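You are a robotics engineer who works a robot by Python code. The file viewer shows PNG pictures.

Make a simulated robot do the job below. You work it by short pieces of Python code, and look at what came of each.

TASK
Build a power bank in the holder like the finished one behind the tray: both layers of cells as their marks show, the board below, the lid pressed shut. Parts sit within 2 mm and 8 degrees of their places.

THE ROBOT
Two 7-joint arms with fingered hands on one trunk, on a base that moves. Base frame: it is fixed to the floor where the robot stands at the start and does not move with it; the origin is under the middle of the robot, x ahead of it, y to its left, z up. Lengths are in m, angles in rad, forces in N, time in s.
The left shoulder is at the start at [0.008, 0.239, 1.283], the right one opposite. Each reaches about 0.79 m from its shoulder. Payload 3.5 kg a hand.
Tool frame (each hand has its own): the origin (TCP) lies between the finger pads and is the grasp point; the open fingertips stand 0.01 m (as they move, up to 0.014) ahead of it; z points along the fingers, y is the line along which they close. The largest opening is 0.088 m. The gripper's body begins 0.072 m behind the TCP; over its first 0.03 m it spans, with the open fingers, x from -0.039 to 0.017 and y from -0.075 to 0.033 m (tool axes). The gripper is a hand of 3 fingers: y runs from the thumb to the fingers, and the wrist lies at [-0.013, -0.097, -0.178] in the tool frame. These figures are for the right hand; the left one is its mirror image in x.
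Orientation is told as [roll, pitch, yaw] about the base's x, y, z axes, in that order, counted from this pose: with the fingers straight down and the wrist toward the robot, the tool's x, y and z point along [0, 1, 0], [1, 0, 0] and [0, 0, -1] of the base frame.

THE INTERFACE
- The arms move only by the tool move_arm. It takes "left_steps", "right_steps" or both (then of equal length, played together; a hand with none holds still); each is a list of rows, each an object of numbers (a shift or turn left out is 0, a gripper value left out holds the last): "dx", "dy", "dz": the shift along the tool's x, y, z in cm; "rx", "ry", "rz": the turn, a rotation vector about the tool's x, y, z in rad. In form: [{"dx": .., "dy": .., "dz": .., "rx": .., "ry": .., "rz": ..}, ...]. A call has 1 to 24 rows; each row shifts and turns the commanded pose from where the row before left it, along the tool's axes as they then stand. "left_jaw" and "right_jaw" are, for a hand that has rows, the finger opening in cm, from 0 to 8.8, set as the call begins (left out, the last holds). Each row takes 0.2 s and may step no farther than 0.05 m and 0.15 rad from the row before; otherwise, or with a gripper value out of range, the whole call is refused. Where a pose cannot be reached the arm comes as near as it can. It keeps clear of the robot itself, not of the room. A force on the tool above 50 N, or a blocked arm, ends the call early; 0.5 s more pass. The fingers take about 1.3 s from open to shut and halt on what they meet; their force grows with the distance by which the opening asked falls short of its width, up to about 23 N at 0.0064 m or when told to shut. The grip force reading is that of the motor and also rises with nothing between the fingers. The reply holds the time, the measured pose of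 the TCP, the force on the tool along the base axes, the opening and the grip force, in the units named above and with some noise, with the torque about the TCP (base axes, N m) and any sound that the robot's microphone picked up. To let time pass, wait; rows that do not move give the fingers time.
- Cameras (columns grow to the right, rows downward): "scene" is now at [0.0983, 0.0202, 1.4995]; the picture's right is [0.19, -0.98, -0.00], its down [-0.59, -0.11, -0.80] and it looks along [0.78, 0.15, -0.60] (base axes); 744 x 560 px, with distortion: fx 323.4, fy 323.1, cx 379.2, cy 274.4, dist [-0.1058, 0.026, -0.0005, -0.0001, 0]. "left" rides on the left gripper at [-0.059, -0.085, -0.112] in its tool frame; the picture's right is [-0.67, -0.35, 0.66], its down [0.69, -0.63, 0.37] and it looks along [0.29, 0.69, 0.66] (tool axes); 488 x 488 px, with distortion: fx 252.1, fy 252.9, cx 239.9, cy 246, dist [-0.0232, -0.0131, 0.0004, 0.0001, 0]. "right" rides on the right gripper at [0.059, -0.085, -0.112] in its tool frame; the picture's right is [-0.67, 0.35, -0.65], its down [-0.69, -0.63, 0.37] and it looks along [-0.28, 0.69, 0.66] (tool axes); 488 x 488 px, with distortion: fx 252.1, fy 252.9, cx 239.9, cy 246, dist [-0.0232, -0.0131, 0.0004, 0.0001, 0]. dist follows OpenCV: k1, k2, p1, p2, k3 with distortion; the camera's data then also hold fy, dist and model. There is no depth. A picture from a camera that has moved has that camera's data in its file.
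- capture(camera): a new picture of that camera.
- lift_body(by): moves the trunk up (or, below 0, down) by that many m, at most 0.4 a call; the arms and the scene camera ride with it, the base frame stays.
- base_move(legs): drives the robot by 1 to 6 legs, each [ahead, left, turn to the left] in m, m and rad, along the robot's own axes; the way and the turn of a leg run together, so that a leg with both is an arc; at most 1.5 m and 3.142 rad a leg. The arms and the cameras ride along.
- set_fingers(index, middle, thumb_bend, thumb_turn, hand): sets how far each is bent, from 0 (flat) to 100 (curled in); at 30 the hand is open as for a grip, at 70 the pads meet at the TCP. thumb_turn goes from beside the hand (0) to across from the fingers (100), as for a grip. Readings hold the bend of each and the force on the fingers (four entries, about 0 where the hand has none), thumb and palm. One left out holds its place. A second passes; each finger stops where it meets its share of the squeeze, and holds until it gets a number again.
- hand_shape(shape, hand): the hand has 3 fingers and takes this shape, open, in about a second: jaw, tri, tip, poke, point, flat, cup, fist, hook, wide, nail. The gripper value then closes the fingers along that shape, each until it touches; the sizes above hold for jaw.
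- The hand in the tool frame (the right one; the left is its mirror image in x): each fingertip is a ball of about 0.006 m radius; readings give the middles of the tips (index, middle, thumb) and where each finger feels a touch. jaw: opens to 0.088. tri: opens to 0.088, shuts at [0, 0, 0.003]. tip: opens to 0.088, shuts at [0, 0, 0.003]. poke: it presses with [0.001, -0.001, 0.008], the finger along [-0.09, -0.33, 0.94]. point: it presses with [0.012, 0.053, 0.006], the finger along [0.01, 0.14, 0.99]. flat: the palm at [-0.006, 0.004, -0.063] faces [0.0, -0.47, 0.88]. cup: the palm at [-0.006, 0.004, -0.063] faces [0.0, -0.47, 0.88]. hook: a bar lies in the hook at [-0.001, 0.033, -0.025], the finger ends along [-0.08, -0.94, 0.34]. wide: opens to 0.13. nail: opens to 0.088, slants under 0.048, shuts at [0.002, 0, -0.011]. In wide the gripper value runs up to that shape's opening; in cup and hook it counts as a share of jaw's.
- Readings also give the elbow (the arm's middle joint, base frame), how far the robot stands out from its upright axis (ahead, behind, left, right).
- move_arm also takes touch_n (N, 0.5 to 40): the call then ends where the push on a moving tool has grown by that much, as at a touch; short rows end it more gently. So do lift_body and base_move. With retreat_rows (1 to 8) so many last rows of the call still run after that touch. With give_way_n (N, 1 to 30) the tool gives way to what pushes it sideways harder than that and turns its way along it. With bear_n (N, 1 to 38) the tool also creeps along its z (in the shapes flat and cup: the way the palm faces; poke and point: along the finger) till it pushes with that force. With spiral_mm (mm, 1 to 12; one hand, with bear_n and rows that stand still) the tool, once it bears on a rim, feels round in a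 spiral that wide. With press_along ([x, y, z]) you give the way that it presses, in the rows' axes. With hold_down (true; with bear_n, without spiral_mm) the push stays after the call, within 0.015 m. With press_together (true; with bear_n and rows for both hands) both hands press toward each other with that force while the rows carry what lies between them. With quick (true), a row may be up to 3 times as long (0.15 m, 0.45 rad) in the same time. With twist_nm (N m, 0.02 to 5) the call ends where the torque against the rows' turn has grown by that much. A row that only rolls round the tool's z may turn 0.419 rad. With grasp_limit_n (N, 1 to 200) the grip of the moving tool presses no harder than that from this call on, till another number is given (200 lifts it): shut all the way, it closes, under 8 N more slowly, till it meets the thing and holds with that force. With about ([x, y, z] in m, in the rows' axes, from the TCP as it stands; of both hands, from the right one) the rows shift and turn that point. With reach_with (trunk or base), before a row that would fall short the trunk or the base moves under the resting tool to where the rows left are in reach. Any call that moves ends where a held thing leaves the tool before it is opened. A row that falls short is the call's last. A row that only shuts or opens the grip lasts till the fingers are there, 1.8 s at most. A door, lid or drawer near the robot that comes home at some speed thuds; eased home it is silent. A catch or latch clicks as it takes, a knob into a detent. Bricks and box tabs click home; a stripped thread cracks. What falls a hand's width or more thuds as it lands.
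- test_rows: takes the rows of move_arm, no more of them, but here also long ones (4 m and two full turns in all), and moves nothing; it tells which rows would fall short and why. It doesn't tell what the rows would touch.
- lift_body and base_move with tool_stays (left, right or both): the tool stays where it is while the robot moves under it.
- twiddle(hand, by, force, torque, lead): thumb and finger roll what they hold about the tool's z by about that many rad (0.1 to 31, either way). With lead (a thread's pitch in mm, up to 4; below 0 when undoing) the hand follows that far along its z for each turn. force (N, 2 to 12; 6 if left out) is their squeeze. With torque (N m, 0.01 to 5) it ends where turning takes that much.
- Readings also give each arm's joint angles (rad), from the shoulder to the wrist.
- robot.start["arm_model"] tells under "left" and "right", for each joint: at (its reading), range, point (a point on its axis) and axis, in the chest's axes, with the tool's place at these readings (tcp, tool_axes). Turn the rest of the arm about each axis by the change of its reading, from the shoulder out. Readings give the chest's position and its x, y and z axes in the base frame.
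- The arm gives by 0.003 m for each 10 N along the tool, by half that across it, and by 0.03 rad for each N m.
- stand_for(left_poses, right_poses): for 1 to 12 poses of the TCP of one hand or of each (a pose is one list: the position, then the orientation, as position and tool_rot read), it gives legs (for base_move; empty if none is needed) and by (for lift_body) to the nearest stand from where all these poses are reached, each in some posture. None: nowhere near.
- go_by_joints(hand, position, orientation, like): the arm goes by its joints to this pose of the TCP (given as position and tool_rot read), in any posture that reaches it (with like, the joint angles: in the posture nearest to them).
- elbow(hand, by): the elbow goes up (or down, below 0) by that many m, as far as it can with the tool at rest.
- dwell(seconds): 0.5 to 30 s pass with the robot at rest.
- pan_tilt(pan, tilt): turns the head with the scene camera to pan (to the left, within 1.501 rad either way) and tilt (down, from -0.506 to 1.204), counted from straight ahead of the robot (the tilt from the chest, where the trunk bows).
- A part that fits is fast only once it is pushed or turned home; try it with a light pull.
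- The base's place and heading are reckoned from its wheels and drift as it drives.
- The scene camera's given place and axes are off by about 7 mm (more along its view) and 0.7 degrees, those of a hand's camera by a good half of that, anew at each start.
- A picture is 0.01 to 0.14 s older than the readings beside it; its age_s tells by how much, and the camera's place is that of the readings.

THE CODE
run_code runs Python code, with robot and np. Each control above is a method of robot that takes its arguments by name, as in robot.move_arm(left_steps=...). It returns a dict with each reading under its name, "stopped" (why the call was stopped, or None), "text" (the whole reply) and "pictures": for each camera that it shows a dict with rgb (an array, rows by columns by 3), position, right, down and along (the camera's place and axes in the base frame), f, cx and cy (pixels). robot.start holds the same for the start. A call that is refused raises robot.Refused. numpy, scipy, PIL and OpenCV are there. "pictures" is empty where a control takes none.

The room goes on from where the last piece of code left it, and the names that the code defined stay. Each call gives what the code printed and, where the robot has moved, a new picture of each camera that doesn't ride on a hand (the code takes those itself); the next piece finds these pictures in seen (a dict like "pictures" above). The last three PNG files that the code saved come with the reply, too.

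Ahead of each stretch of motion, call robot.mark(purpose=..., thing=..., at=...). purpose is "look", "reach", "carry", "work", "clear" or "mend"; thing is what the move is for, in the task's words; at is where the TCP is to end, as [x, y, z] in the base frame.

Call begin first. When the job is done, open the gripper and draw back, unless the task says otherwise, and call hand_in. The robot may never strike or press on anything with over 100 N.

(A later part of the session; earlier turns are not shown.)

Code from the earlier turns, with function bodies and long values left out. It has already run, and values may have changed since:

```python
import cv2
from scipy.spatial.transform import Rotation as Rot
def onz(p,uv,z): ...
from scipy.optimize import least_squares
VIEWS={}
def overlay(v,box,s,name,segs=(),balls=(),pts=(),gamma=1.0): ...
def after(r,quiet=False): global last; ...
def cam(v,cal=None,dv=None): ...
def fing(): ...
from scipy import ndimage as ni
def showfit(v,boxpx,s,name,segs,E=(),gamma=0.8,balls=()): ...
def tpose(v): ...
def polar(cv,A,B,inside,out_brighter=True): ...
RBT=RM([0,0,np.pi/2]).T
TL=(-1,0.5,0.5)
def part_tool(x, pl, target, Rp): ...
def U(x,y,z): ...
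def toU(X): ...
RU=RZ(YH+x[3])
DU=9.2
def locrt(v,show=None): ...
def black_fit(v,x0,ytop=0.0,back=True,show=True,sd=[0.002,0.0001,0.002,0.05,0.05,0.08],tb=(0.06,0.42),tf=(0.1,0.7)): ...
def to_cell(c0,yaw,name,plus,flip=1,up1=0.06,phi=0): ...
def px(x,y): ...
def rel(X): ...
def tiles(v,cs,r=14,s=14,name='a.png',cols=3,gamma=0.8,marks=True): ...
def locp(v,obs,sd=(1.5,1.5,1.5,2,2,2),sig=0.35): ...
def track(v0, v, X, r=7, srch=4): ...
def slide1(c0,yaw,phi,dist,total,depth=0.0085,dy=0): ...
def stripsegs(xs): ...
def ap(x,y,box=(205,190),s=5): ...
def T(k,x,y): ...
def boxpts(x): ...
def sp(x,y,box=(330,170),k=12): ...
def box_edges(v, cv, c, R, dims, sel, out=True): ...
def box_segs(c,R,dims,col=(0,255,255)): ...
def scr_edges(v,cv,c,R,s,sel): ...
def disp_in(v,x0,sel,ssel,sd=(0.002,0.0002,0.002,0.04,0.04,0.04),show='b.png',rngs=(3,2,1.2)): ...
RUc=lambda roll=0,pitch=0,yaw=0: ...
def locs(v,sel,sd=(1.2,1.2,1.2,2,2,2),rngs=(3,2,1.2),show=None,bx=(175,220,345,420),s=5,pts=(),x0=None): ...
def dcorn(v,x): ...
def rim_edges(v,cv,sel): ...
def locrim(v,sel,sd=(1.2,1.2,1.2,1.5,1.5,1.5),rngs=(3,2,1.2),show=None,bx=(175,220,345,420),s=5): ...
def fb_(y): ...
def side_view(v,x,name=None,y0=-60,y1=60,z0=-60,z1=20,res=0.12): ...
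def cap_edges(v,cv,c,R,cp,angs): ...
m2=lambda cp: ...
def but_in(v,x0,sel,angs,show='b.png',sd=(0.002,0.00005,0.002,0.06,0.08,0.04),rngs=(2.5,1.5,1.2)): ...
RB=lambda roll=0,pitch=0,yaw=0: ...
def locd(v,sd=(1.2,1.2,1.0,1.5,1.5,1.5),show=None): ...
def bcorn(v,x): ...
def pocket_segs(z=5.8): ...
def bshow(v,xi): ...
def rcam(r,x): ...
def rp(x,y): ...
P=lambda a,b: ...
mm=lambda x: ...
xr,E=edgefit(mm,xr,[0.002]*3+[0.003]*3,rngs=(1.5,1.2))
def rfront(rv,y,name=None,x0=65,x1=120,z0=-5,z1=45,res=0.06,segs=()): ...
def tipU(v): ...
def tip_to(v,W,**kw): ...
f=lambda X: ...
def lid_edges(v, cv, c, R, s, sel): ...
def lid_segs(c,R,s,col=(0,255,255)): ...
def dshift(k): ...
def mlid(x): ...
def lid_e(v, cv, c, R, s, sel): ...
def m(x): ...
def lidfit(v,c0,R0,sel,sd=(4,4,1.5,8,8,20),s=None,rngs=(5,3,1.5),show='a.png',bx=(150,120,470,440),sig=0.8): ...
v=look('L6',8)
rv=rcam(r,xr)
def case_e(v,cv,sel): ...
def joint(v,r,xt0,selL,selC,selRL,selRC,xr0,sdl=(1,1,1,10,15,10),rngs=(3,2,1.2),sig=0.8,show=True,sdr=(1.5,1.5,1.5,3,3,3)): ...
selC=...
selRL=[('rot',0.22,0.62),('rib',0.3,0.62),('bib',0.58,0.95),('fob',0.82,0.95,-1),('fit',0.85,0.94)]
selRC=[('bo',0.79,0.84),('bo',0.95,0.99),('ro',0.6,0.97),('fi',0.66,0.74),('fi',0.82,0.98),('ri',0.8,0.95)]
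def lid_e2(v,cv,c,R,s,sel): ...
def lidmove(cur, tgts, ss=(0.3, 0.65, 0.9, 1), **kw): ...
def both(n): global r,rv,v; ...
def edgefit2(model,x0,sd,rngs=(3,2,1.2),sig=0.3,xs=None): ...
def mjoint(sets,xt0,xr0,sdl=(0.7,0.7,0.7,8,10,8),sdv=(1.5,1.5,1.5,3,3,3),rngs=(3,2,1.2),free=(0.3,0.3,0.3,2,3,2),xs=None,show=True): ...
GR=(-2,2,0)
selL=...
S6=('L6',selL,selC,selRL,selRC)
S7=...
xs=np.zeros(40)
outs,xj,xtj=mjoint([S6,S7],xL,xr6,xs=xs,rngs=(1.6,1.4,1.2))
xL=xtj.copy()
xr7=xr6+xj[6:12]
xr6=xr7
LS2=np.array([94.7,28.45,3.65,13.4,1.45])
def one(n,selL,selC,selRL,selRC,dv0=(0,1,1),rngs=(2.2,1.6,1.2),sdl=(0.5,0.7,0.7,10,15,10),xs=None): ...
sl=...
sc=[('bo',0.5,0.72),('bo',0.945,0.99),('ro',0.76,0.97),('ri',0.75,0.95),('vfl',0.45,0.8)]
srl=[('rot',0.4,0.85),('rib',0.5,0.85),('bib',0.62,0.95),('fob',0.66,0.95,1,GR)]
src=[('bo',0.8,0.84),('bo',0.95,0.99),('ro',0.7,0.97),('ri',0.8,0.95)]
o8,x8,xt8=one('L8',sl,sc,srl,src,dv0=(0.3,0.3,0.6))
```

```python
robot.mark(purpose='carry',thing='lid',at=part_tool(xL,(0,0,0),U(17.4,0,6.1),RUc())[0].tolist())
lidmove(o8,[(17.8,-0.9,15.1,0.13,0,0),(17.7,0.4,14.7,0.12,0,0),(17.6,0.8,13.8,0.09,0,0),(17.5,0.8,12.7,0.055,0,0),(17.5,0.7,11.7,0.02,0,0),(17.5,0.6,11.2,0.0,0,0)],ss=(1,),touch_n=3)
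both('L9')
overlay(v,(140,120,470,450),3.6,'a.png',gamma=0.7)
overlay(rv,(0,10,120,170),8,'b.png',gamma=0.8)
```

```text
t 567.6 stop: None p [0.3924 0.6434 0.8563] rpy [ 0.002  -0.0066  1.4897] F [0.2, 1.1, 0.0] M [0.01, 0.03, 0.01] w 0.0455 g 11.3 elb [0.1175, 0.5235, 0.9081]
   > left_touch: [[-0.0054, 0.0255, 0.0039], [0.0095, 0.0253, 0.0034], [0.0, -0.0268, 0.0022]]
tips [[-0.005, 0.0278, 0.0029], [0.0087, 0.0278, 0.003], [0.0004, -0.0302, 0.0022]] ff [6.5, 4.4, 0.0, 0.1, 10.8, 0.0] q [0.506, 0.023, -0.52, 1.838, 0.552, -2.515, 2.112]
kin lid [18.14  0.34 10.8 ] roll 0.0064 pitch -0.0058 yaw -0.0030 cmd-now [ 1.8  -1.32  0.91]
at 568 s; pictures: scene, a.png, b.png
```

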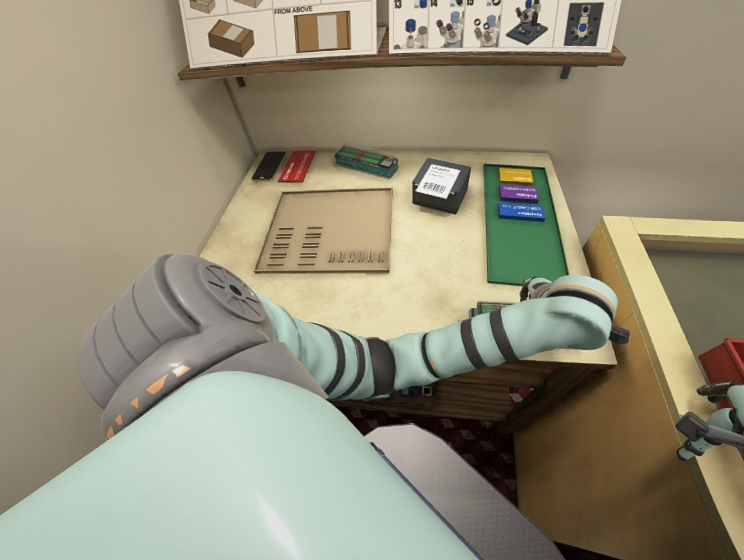

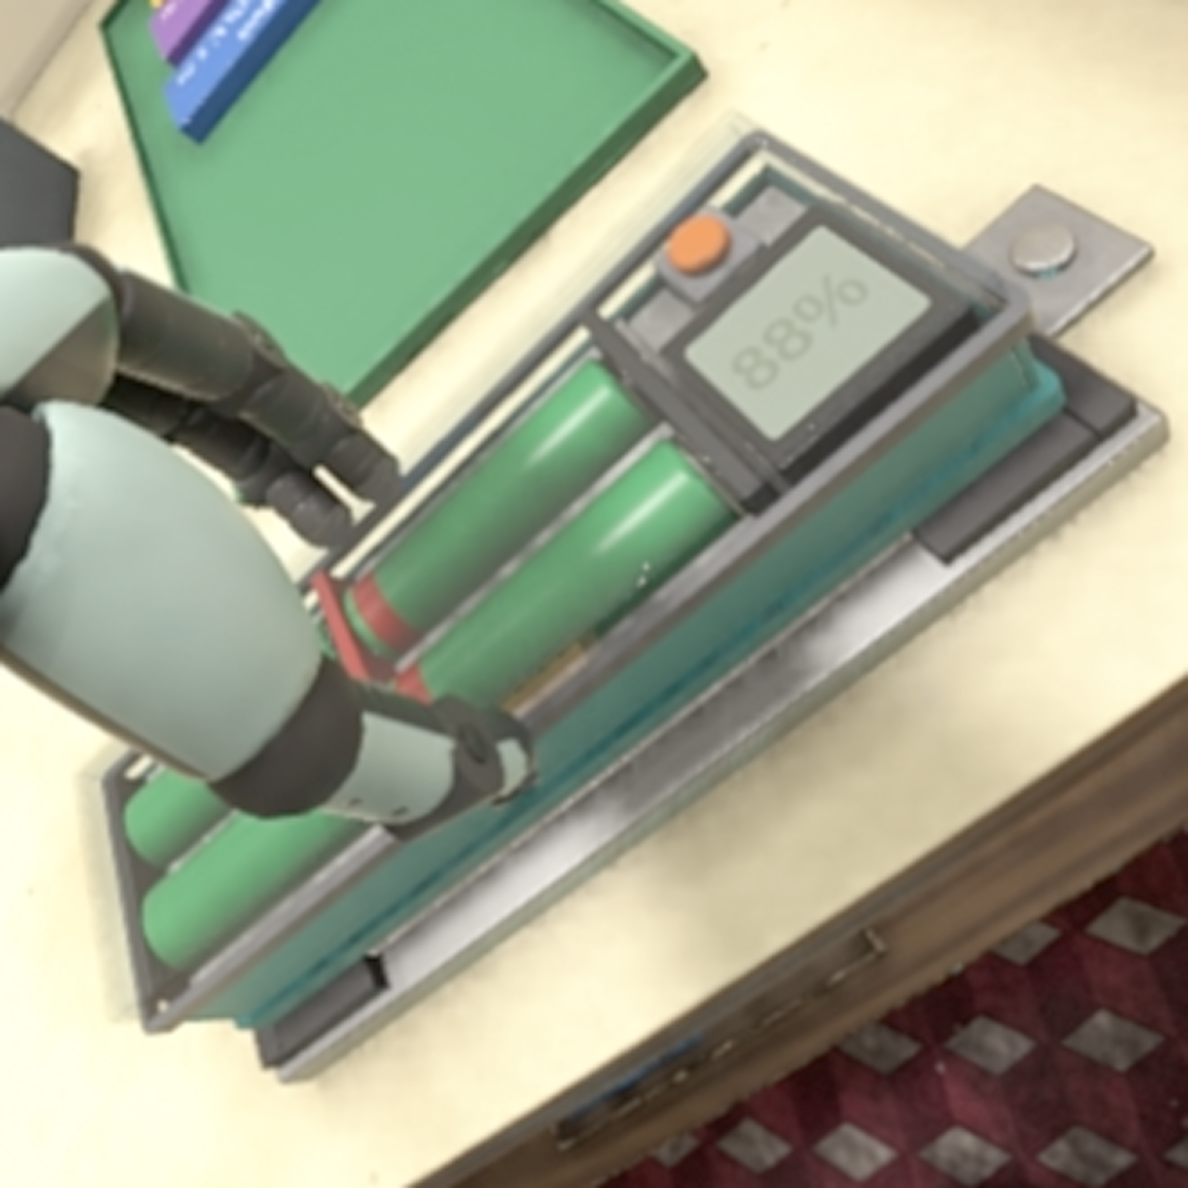

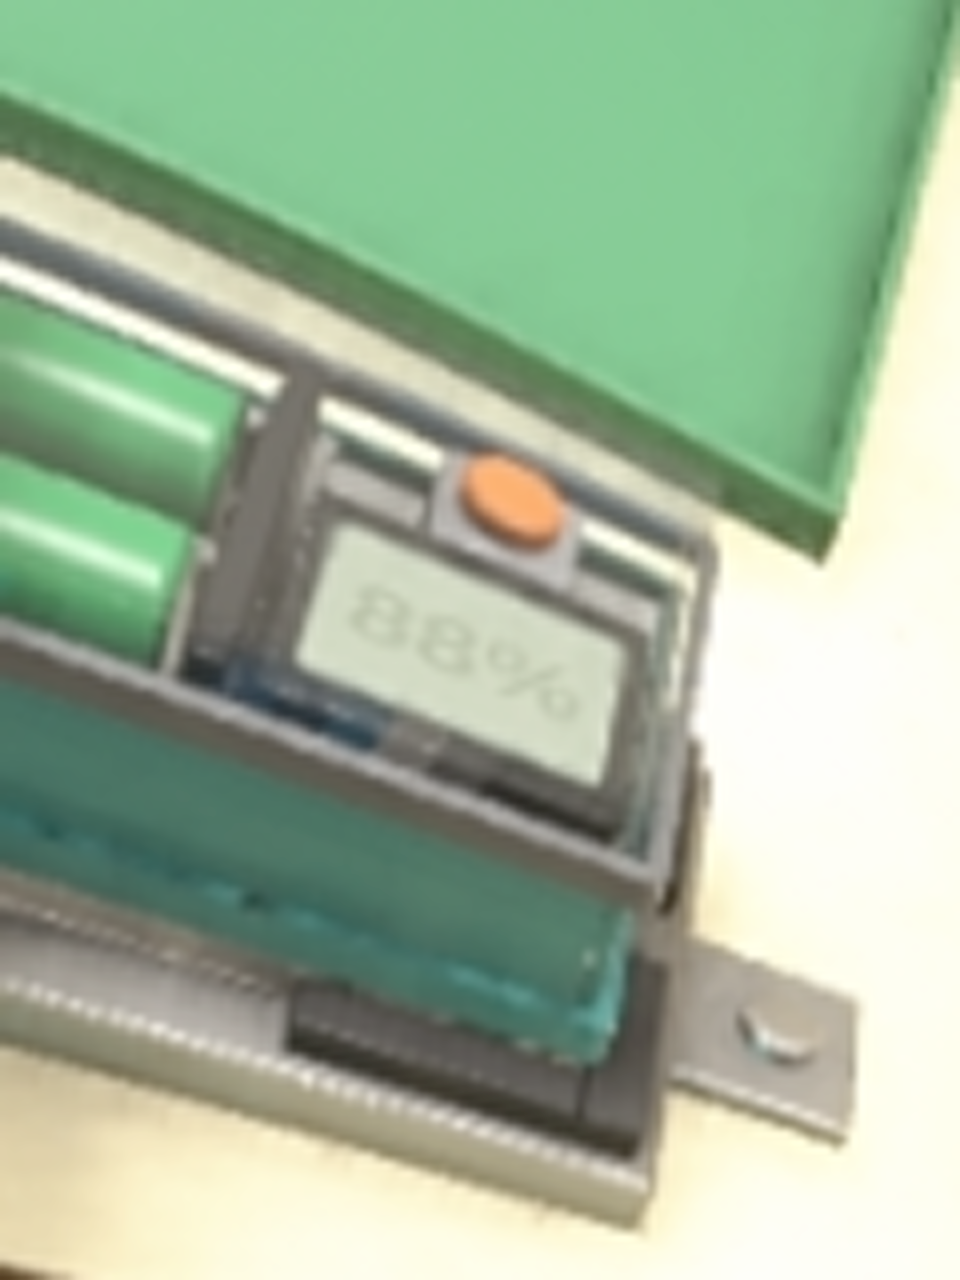

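```python
sl=[('fob',0.02,0.04,1),('fob',0.12,0.26,1,GR),('fob',0.52,0.92,1,GR),('rot',0.25,0.9),('bib',0.5,0.72),('bib',0.94,0.98),('lot',0.08,0.88),('bot',0.55,0.8)]
sc=[('bo',0.5,0.72),('bo',0.945,0.99),('ro',0.76,0.97),('ri',0.75,0.95),('vfl',0.4,0.8)]
srl=[('rot',0.4,0.85),('rib',0.6,0.9),('bib',0.62,0.72),('bib',0.8,0.84),('bib',0.94,0.97),('fob',0.66,0.95,1,GR)]
src=[('bo',0.8,0.84),('bo',0.95,0.99),('ri',0.8,0.95)]
o9,x9,xt9=one('L9',sl,sc,srl,src,dv0=(-0.5,0.3,1))
def shift2(a,b,c,rad=6):
    A=cv2.getRectSubPix(a['rgb'].astype(np.float32),(2*rad+1,2*rad+1),tuple(map(float,c)))
    f=lambda d:(lambda B:((B-B.mean((0,1)))/B.std()-(A-A.mean((0,1)))/A.std()).ravel())(np.stack([ni.map_coordinates(b['rgb'][...,k].astype(float),np.mgrid[-rad:rad+1,-rad:rad+1]+(np.array(c)+d)[::-1,None,None],order=3) for k in range(3)],-1))
    return least_squares(f,[0.01,0.01],jac=lambda d:np.c_[(f(d+[0.3,0])-f(d-[0.3,0]))/0.6,(f(d+[0,0.3])-f(d-[0,0.3]))/0.6]).x.round(2)
for n in('L7r','L8r','L9r'): print(n,'button',shift2(VIEWS['L6r'],VIEWS[n],(64,72.5)),'screenTL',shift2(VIEWS['L6r'],VIEWS[n],(43,78),4),'screenTR',shift2(VIEWS['L6r'],VIEWS[n],(76,93),3),'bolt',shift2(VIEWS['L6r'],VIEWS[n],(98,138),8))
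```

```text
shape [94.81 28.56  3.72 13.4   1.29] dxr [ 0.2 -0.1  0.3  0.4  0.7 -0.9]
L9 dv [-0.34 -0.09  0.57] [-0.2  0.7  1.1] xt [-0.65 -1.59 13.66] [ 0.005  -0.0016  0.0019]
  lid U [17.86  0.06 11.19] roll 0.0013 pitch -0.0012 yaw 0.0010 sd [0.31 0.31 0.44 6.63 4.58 3.32]
  inner foot FL,FR,BR,BL [[-75.1, -26.6, 11.3], [110.9, -26.4, 11.0], [110.8, 26.8, 11.1], [-75.2, 26.6, 11.3]]
  res fob:0.19(2) fob:-0.01(22) fob:-0.05(99) rot:-0.01(38) bib:0.02(38) bib:0.15(8) lot:0.02(40) bot:-0.02(47) bo:-0.2(38) bo:-0.03(9) ro:0.06(9) ri:-0.07(5) vfl:0.03(5) rot:-0.02(12) rib:0.01(8) bib:-0.15(12) bib:-0.03(7) bib:-0.07(4) fob:0.02(48) bo:0.26(6) bo:0.04(5) ri:None(0)
L7r button [0.03 0.02] screenTL [-0.1   0.01] screenTR [-0.01  0.2 ] bolt [0.04 0.06]
L8r button [-0.06 -0.24] screenTL [-0.09 -0.24] screenTR [ 0.07 -0.09] bolt [ 0.1  -0.23]
L9r button [-0.52  0.11] screenTL [ 0.09 -0.53] screenTR [ 0.14 -0.41] bolt [0.02 0.  ]
at 568 s; pictures: a.png, b.png
```

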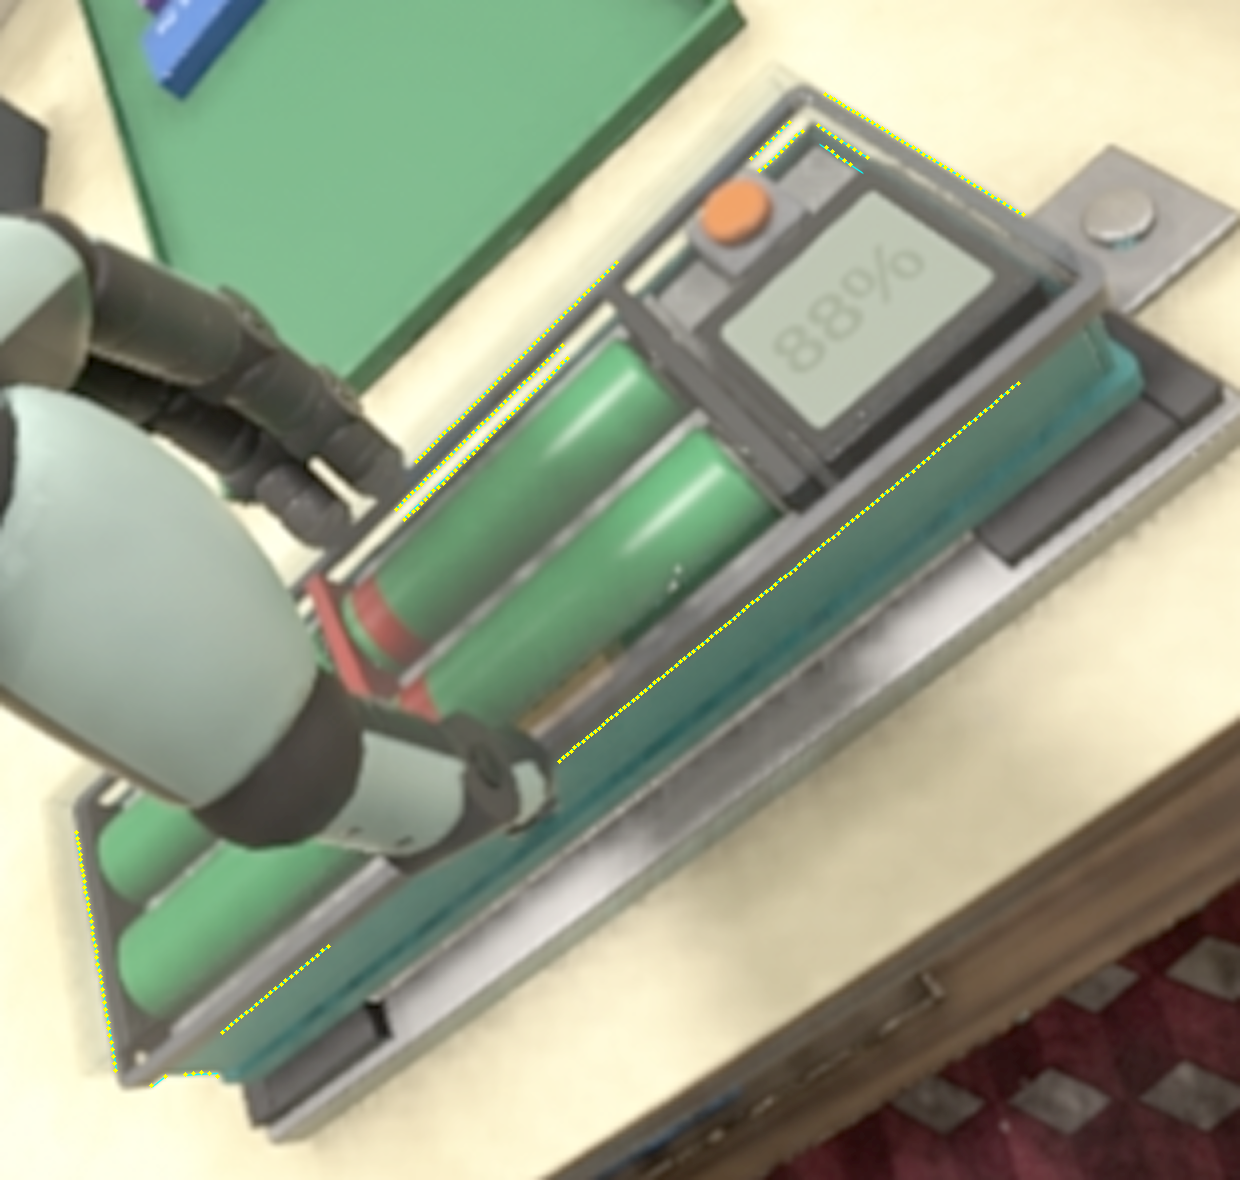

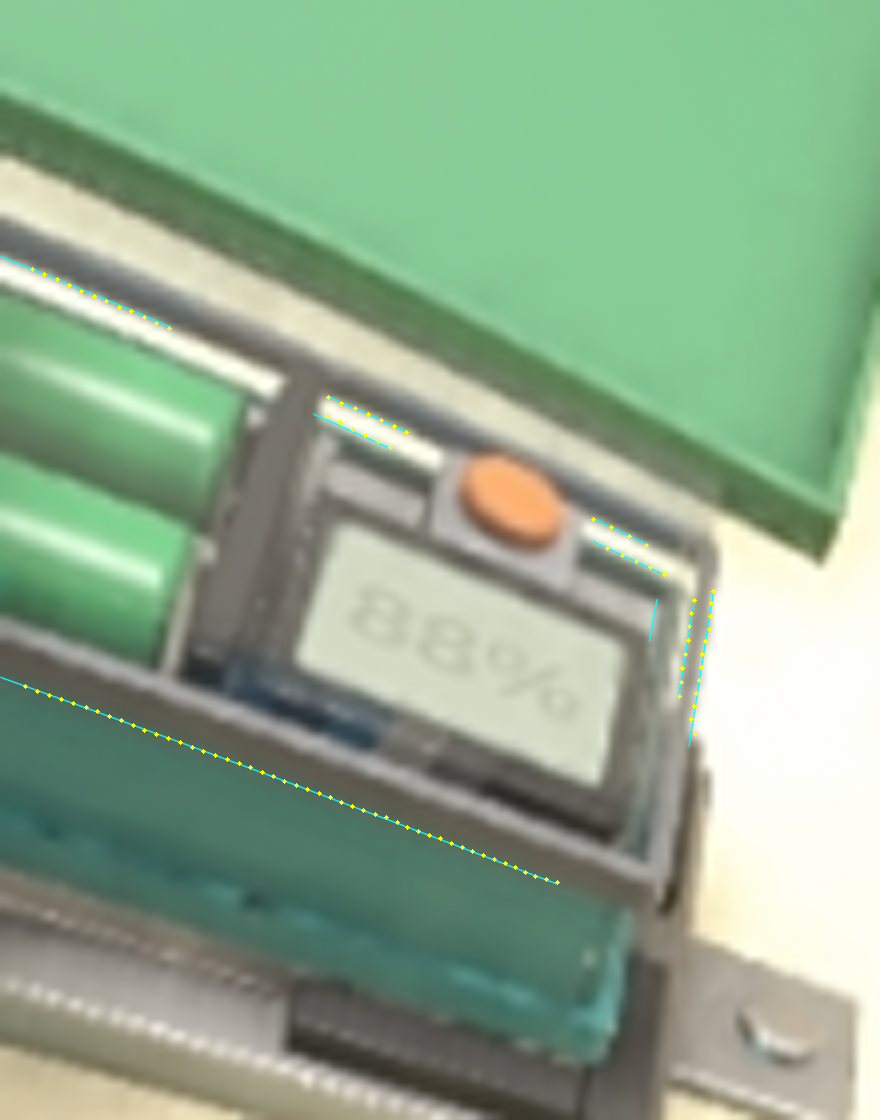

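```python
robot.mark(purpose='carry',thing='lid',at=part_tool(xL,(0,0,0),U(17.4,0,6.1),RUc())[0].tolist())
lidmove(o9,[(17.6,0.1,10.2,0,0,0),(17.5,0.1,9.0,0,0,0),(17.5,0.1,7.8,0,0,0),(17.5,0.1,6.6,0,0,0),(17.5,0.1,5.4,0,0,0)],ss=(1,),touch_n=4)
both('L10')
overlay(v,(140,120,470,450),3.6,'a.png',gamma=0.7)
overlay(rv,(0,10,120,170),8,'b.png',gamma=0.8)
```

```text
t 569.3 stop: stopped in row 5 (left hand): the force on the tool changed by as much as was asked; the commanded pose now lies on the row's line, as far along as the tool got p [0.392  0.6435 0.8523] rpy [ 0.0021 -0.0016  1.4906] F [0.6, 1.7, 1.9] M [0.05, 0.04, 0.02] w 0.0455 g 10.6 elb [0.1163, 0.5248, 0.9054]
   > left_touch: [[-0.0049, 0.0245, 0.0027], [0.0094, 0.0255, 0.0038], [0.0001, -0.0266, 0.0024]]
   > stopped in row 5 (left hand): the force on the tool changed by as much as was asked; the commanded pose now lies on the row's line, as far along as the tool got
tips [[-0.005, 0.0278, 0.0029], [0.0087, 0.0278, 0.003], [0.0004, -0.0302, 0.0022]] ff [6.4, 5.5, 0.0, 0.0, 11.1, 0.0] q [0.504, 0.024, -0.517, 1.833, 0.553, -2.505, 2.107]
kin lid [17.71  0.32  6.77] roll 0.0014 pitch -0.0058 yaw -0.0021 cmd-now [ 1.75 -1.29  1.38]
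at 569 s; pictures: scene, a.png, b.png
```

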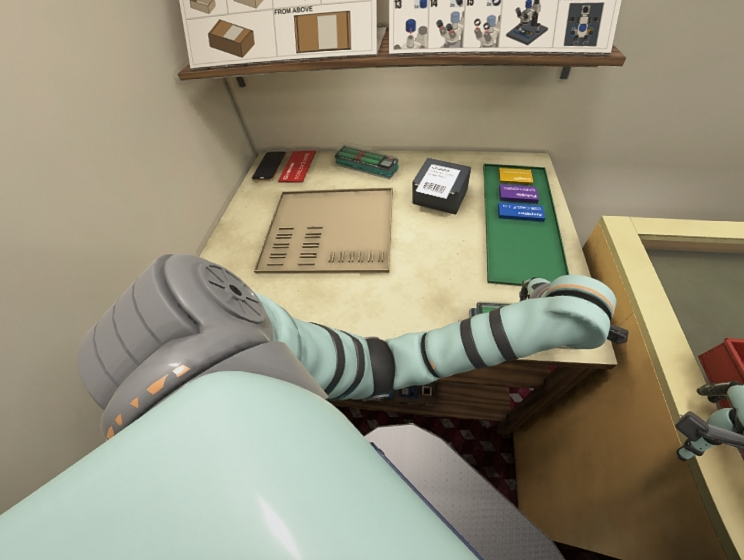

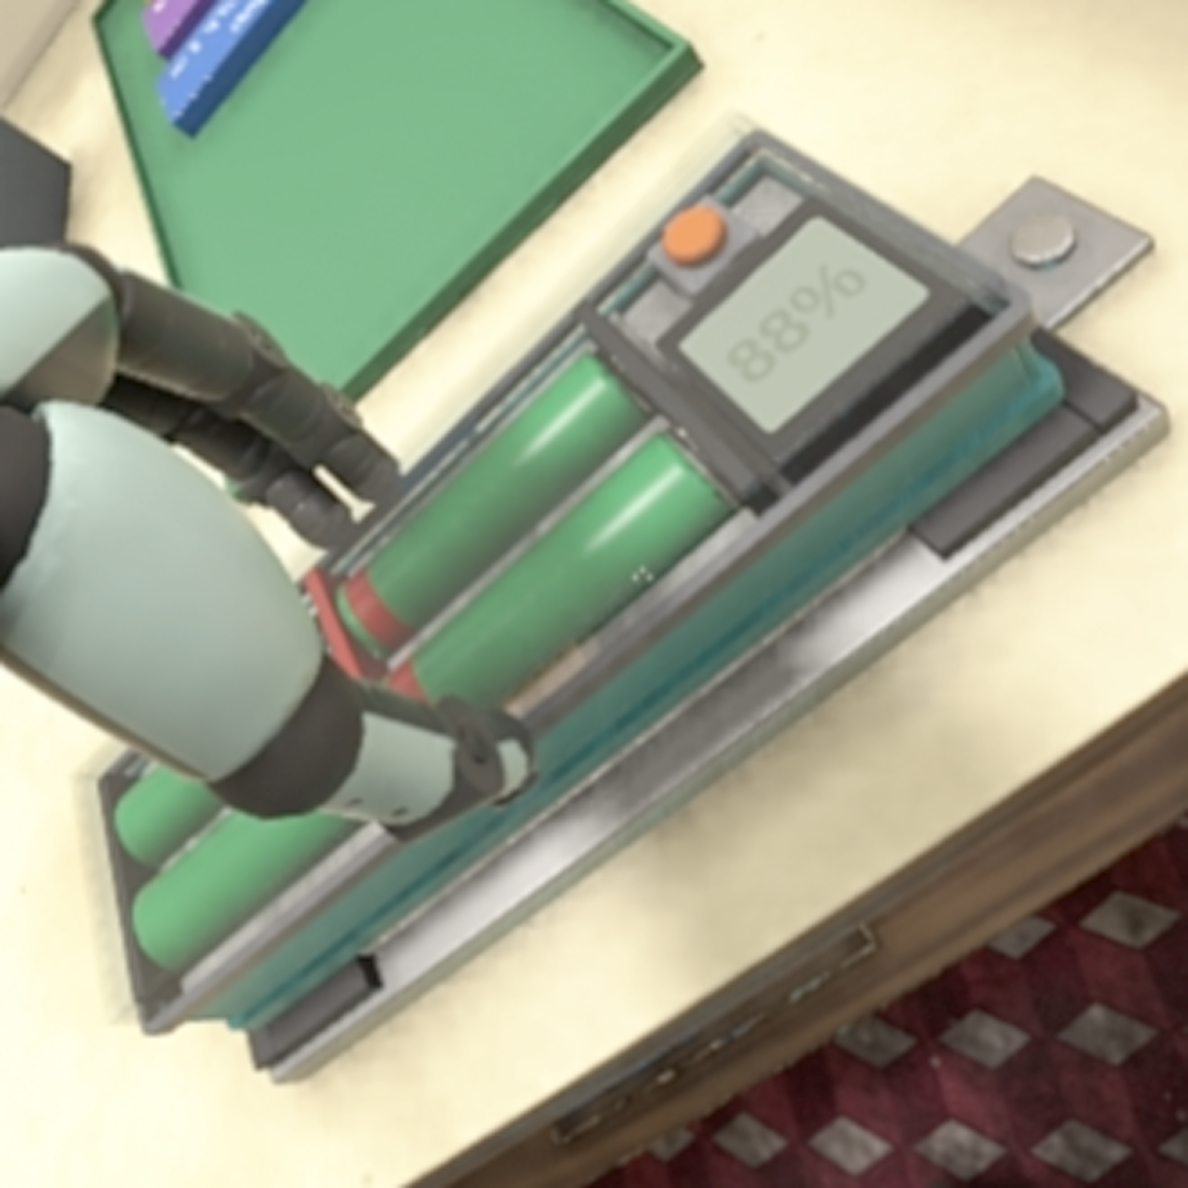

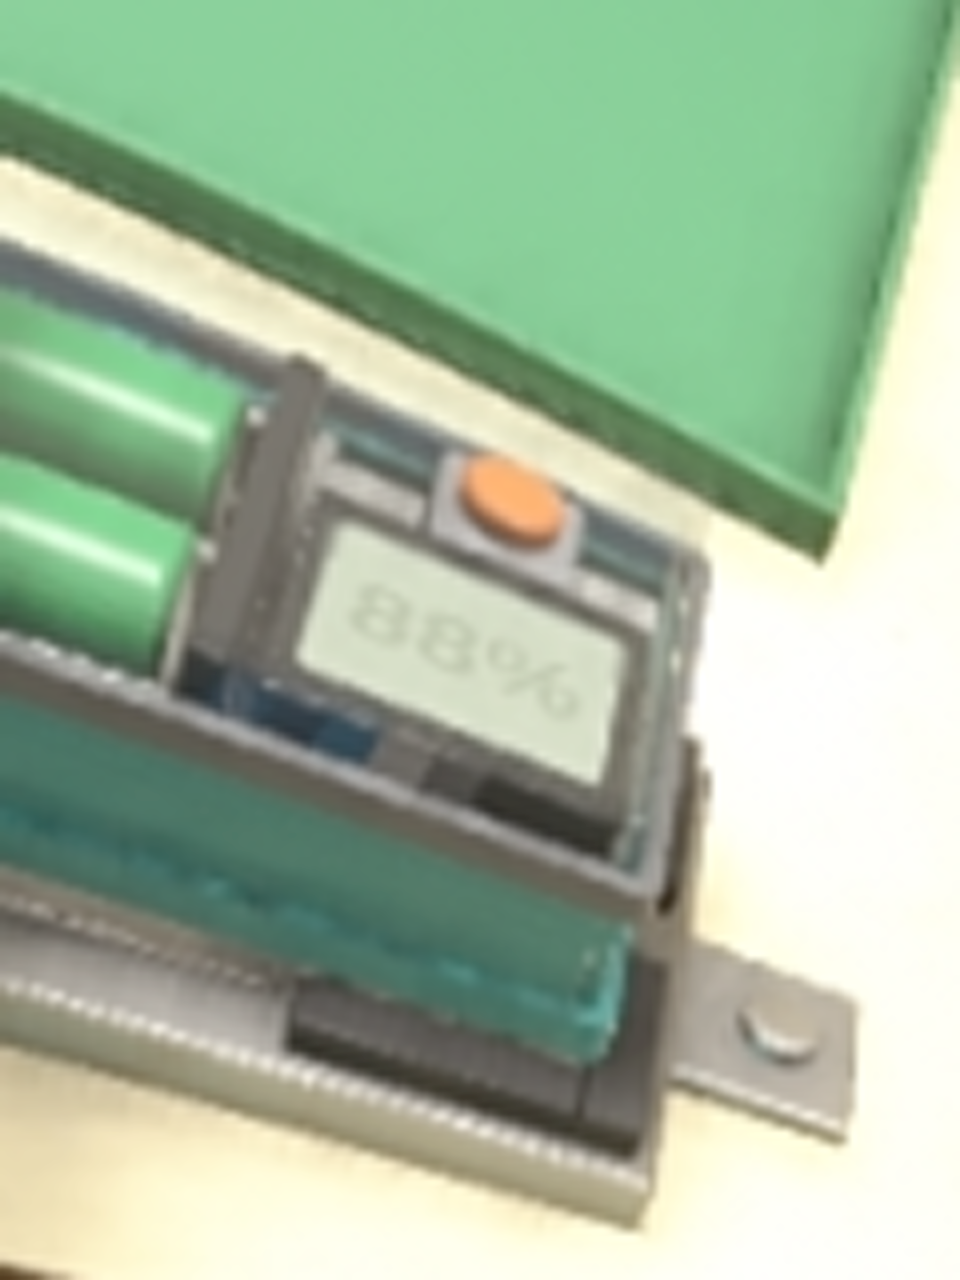

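```python
def case_e(v,cv,sel):
    xo,yo,xl=109.95,26.15,-75.15; xi_,yi=107.85,24.05; out=[]
    D=dict(ri=(U(xi_,-yi,DU),U(xi_,yi,DU),U(115,0,DU)),fi=(U(-73,-yi,DU),U(xi_,-yi,DU),U(50,-30,DU)),
           bo=(U(xl,yo,DU),U(xo,yo,DU),U(50,20,DU)),ro=(U(xo,-yo,DU),U(xo,yo,DU),U(100,0,DU)),
           bi=(U(-73,yi,DU),U(xi_,yi,DU),U(50,30,DU)),
           vfl=(U(xl,-yo,DU),U(xl,-yo,DU-18.9),U(-60,-yo,0)))
    for k,t0,t1 in sel:
        A,B,m=D[k]; out.append((v,cv,A,B,t0,t1,polar(cv,A,B,m,False),TL))
    return out
# register the new view on fixed features seen in L9
v9=VIEWS['L9']; cv9=cam(v9)
fe=[((429.5,187),-19),((428,170),-21),((460.5,187),-21),((464,238),-21),((216,419),-21),((402.5,275),-15),((246,398),-15),((335,140),-29),((328,129),-29)]
XF=[np.array(onz(cv9,np.array(u,float),U(0,0,z)[2])).reshape(3) for u,z in fe]
def reg(v):
    v.pop('dv',None); obs=[(X,track(v9,v,X,r=6)) for X in XF]; locp(v,obs,sig=0.2); return v['dv']
def lidonly(n,sl,srl,sdl=(0.7,0.8,0.8,10,15,10),rngs=(2.2,1.6,1.2),xt0=None):
    v,r=VIEWS[n],VIEWS[n+'r']; reg(v); cv=cam(v); rv=rcam(r,xr9); p,R=tpose(v); xt0=xt9 if xt0 is None else xt0
    P=lambda x:(p+R@x[:3],R@Rot.from_rotvec(x[3:]).as_matrix()@RBT)
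    m=lambda x:lid_e2(v,cv,*P(x),LS9,sl)+lid_e2(r,rv,*P(x),LS9,srl)
    x,E,res,cov=edgefit2(m,xt0,np.array(sdl)*1e-3,rngs=rngs); c,Rl=P(x); rr=Rot.from_matrix(RU.T@Rl).as_rotvec()
    print(n,'xt',(x[:3]*1e3).round(2),x[3:].round(4),'lid U',toU(c).round(2),'roll %.4f pitch %.4f yaw %.4f'%(rr[0],-rr[1],rr[2]))
    print('  inner foot FL,FR,BR,BL',[toU(c+Rl@np.array([a*93.0,b*26.6,0])*1e-3).round(1).tolist() for a,b in((-1,-1),(1,-1),(1,1),(-1,1))])
    print('  res',' '.join('%s:%s(%d)'%(a[0],b,len(e)) for a,b,e in zip(sl+srl,res,E)))
    M=m(x); nl=len(sl); sg=lambda MM:[(e[2]+(e[3]-e[2])*e[4],e[2]+(e[3]-e[2])*e[5]) for e in MM]
    showfit(v,np.array((150,135,460,430)),4,'a.png',sg(M[:nl]),E[:nl],gamma=0.7); showfit(rv,np.array((0,10,110,150)),8,'b.png',sg(M[nl:]),E[nl:],gamma=0.8)
    return np.r_[toU(c),rr[0],-rr[1],rr[2]],x
xr9=xr6+x9[6:12]; LS9=LS2+np.array([x9[12],x9[13],x9[14],0,x9[15]])*1e3
sl2=[('fob',0.02,0.04,1),('fob',0.12,0.26,1,GR),('fob',0.52,0.92,1,GR),('rot',0.25,0.9),('lot',0.08,0.88),('bot',0.55,0.75)]
srl2=[('rot',0.45,0.85),('bot',0.62,0.72),('fob',0.66,0.95,1,GR)]
dv9=v9['dv'].copy()
o10,xt10=lidonly('L10',sl2,srl2)
```

```text
dv [-0.14  0.07  2.13] [-0.   0.9 -0.2] [[0.8, 1.6], [-0.2, -0.2], [0.5, 1.6], [-0.1, -0.2], [0.1, -0.0], [-0.1, -0.2], [-0.1, 0.0], [-0.0, -0.0], [-0.1, 0.0]]
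L10 xt [-0.71 -1.88 13.18] [ 0.0052  0.0051 -0.0005] lid U [17.68 -0.07  9.21] roll -0.0037 pitch -0.0081 yaw 0.0031
  inner foot FL,FR,BR,BL [[-75.2, -27.0, 10.1], [110.8, -26.4, 8.6], [110.6, 26.8, 8.4], [-75.4, 26.2, 9.9]]
  res fob:0.32(2) fob:-0.08(22) fob:0.0(99) rot:-0.05(38) lot:0.02(40) bot:0.09(37) rot:0.05(10) bot:-0.12(14) fob:0.01(47)
at 569 s; pictures: a.png, b.png
```

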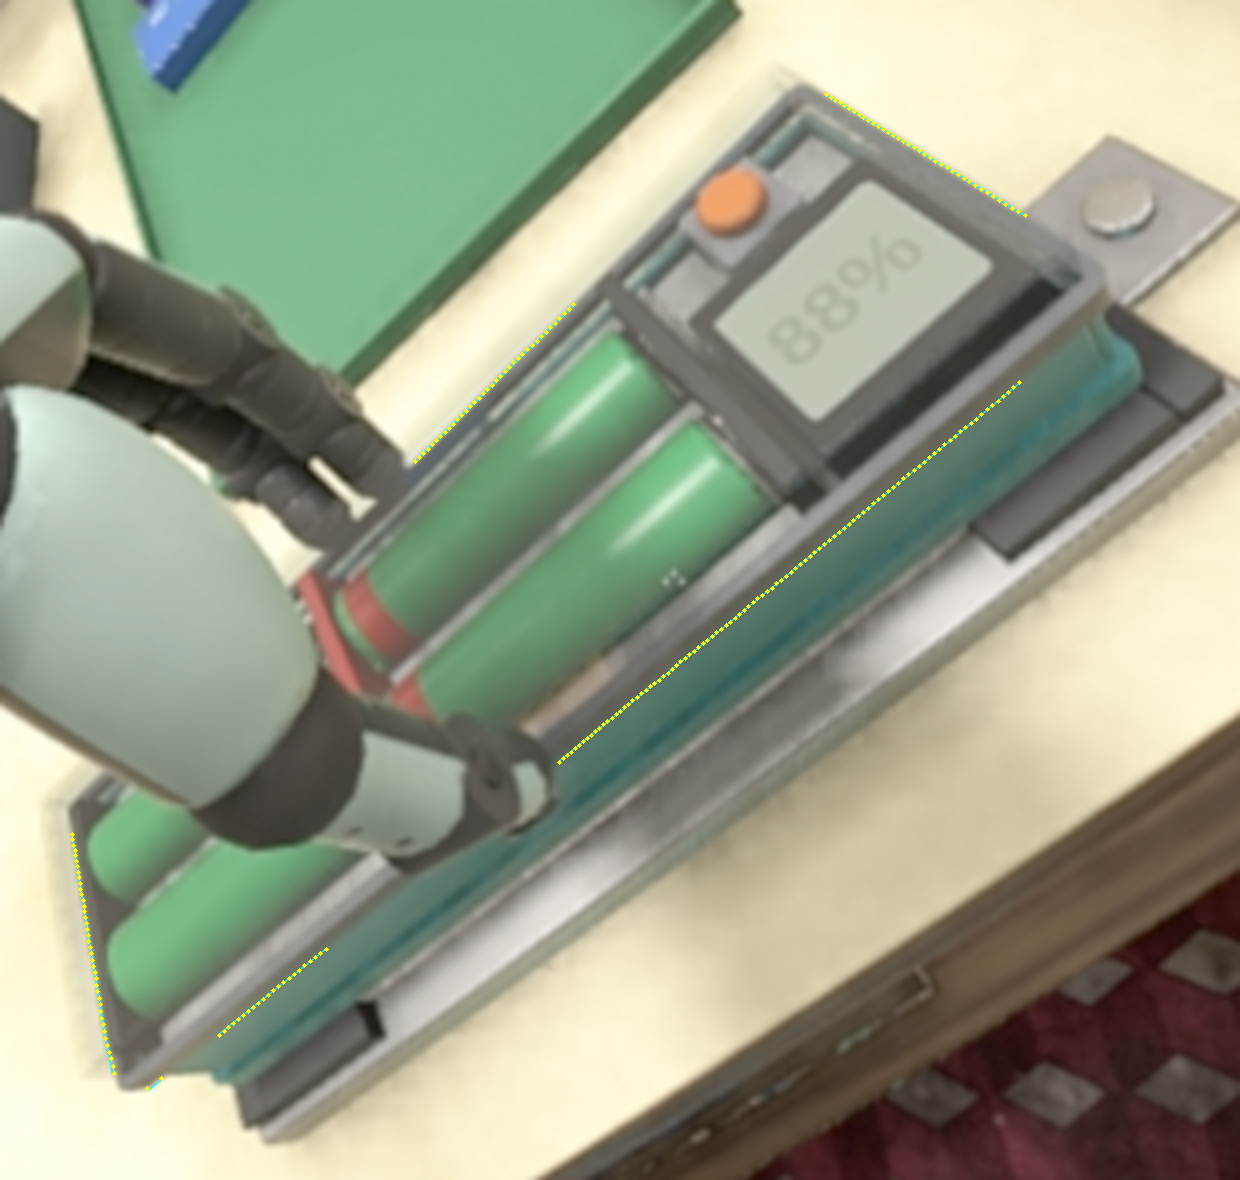

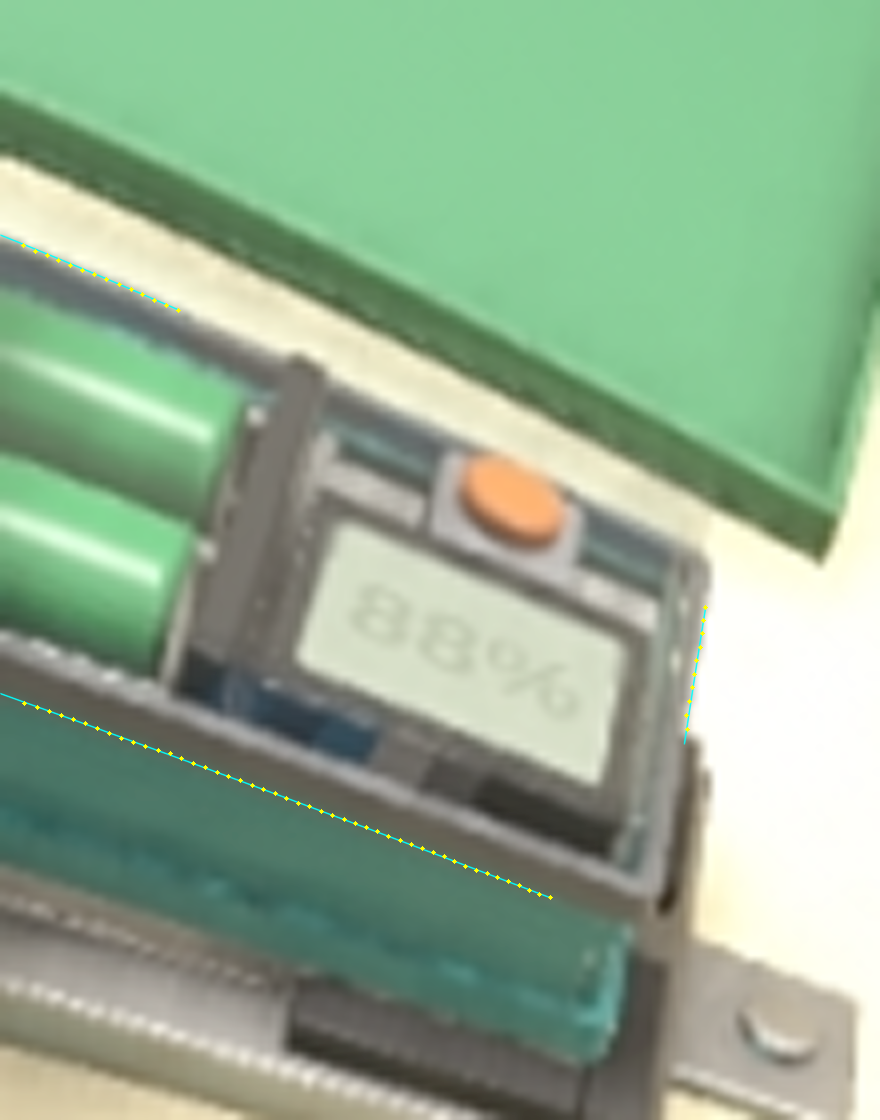

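```python
XF=[X for i,X in enumerate(XF) if i not in(0,2)]
robot.mark(purpose='work',thing='lid',at=part_tool(xL,(0,0,0),U(17.4,0,6.1),RUc())[0].tolist())
after(robot.move_arm(left_steps=[dict(dx=0.04,rz=0.001),dict(dx=0.04,rz=0.001),dict(dx=0.04,rz=0.001),dict(dx=0),dict(dx=0)],bear_n=4)); fing()
both('L11')
o11,xt11=lidonly('L11',sl2,srl2,xt0=xt10)
```

```text
t 570.4 stop: None p [0.3912 0.6432 0.8536] rpy [ 0.0041 -0.0027  1.4812] F [2.0, -0.8, 2.9] M [0.06, 0.05, 0.0] w 0.0455 g 11.2 elb [0.1117, 0.5258, 0.9064]
   > left_mean force: [1.12, -0.24, 3.9]
   > left_touch: [[-0.0044, 0.0253, 0.0033], [0.0086, 0.0248, 0.0053], [-0.0017, -0.0262, 0.0014]]
tips [[-0.005, 0.0278, 0.0029], [0.0087, 0.0278, 0.003], [-0.0011, -0.0315, 0.0019]] ff [6.3, 5.6, 0.0, 0.0, 11.1, 0.0] q [0.503, 0.033, -0.522, 1.838, 0.555, -2.498, 2.1]
kin lid [16.93  0.01  8.09] roll 0.0025 pitch -0.0079 yaw -0.0115 cmd-now [ 1.21 -0.68 -0.73]
dv [-0.08  0.56  0.66] [-1.4 -0.2  0.9] [[0.1, -0.1], [-0.1, -0.0], [0.1, -0.0], [0.0, 0.0], [-0.1, 0.1], [0.1, 0.0], [-0.0, 0.1]]
L11 xt [-0.81 -2.15 12.63] [ 0.0081 -0.0061 -0.0054] lid U [17.08 -0.19  9.61] roll -0.0067 pitch 0.0023 yaw -0.0004
  inner foot FL,FR,BR,BL [[-75.9, -26.8, 9.6], [110.1, -26.8, 10.0], [110.1, 26.4, 9.6], [-75.9, 26.4, 9.2]]
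  res fob:0.27(2) fob:-0.05(22) fob:0.0(99) rot:0.04(38) lot:-0.01(40) bot:-0.29(37) rot:-0.35(2) bot:0.29(15) fob:0.05(47)
at 570 s; pictures: scene, a.png, b.png
```

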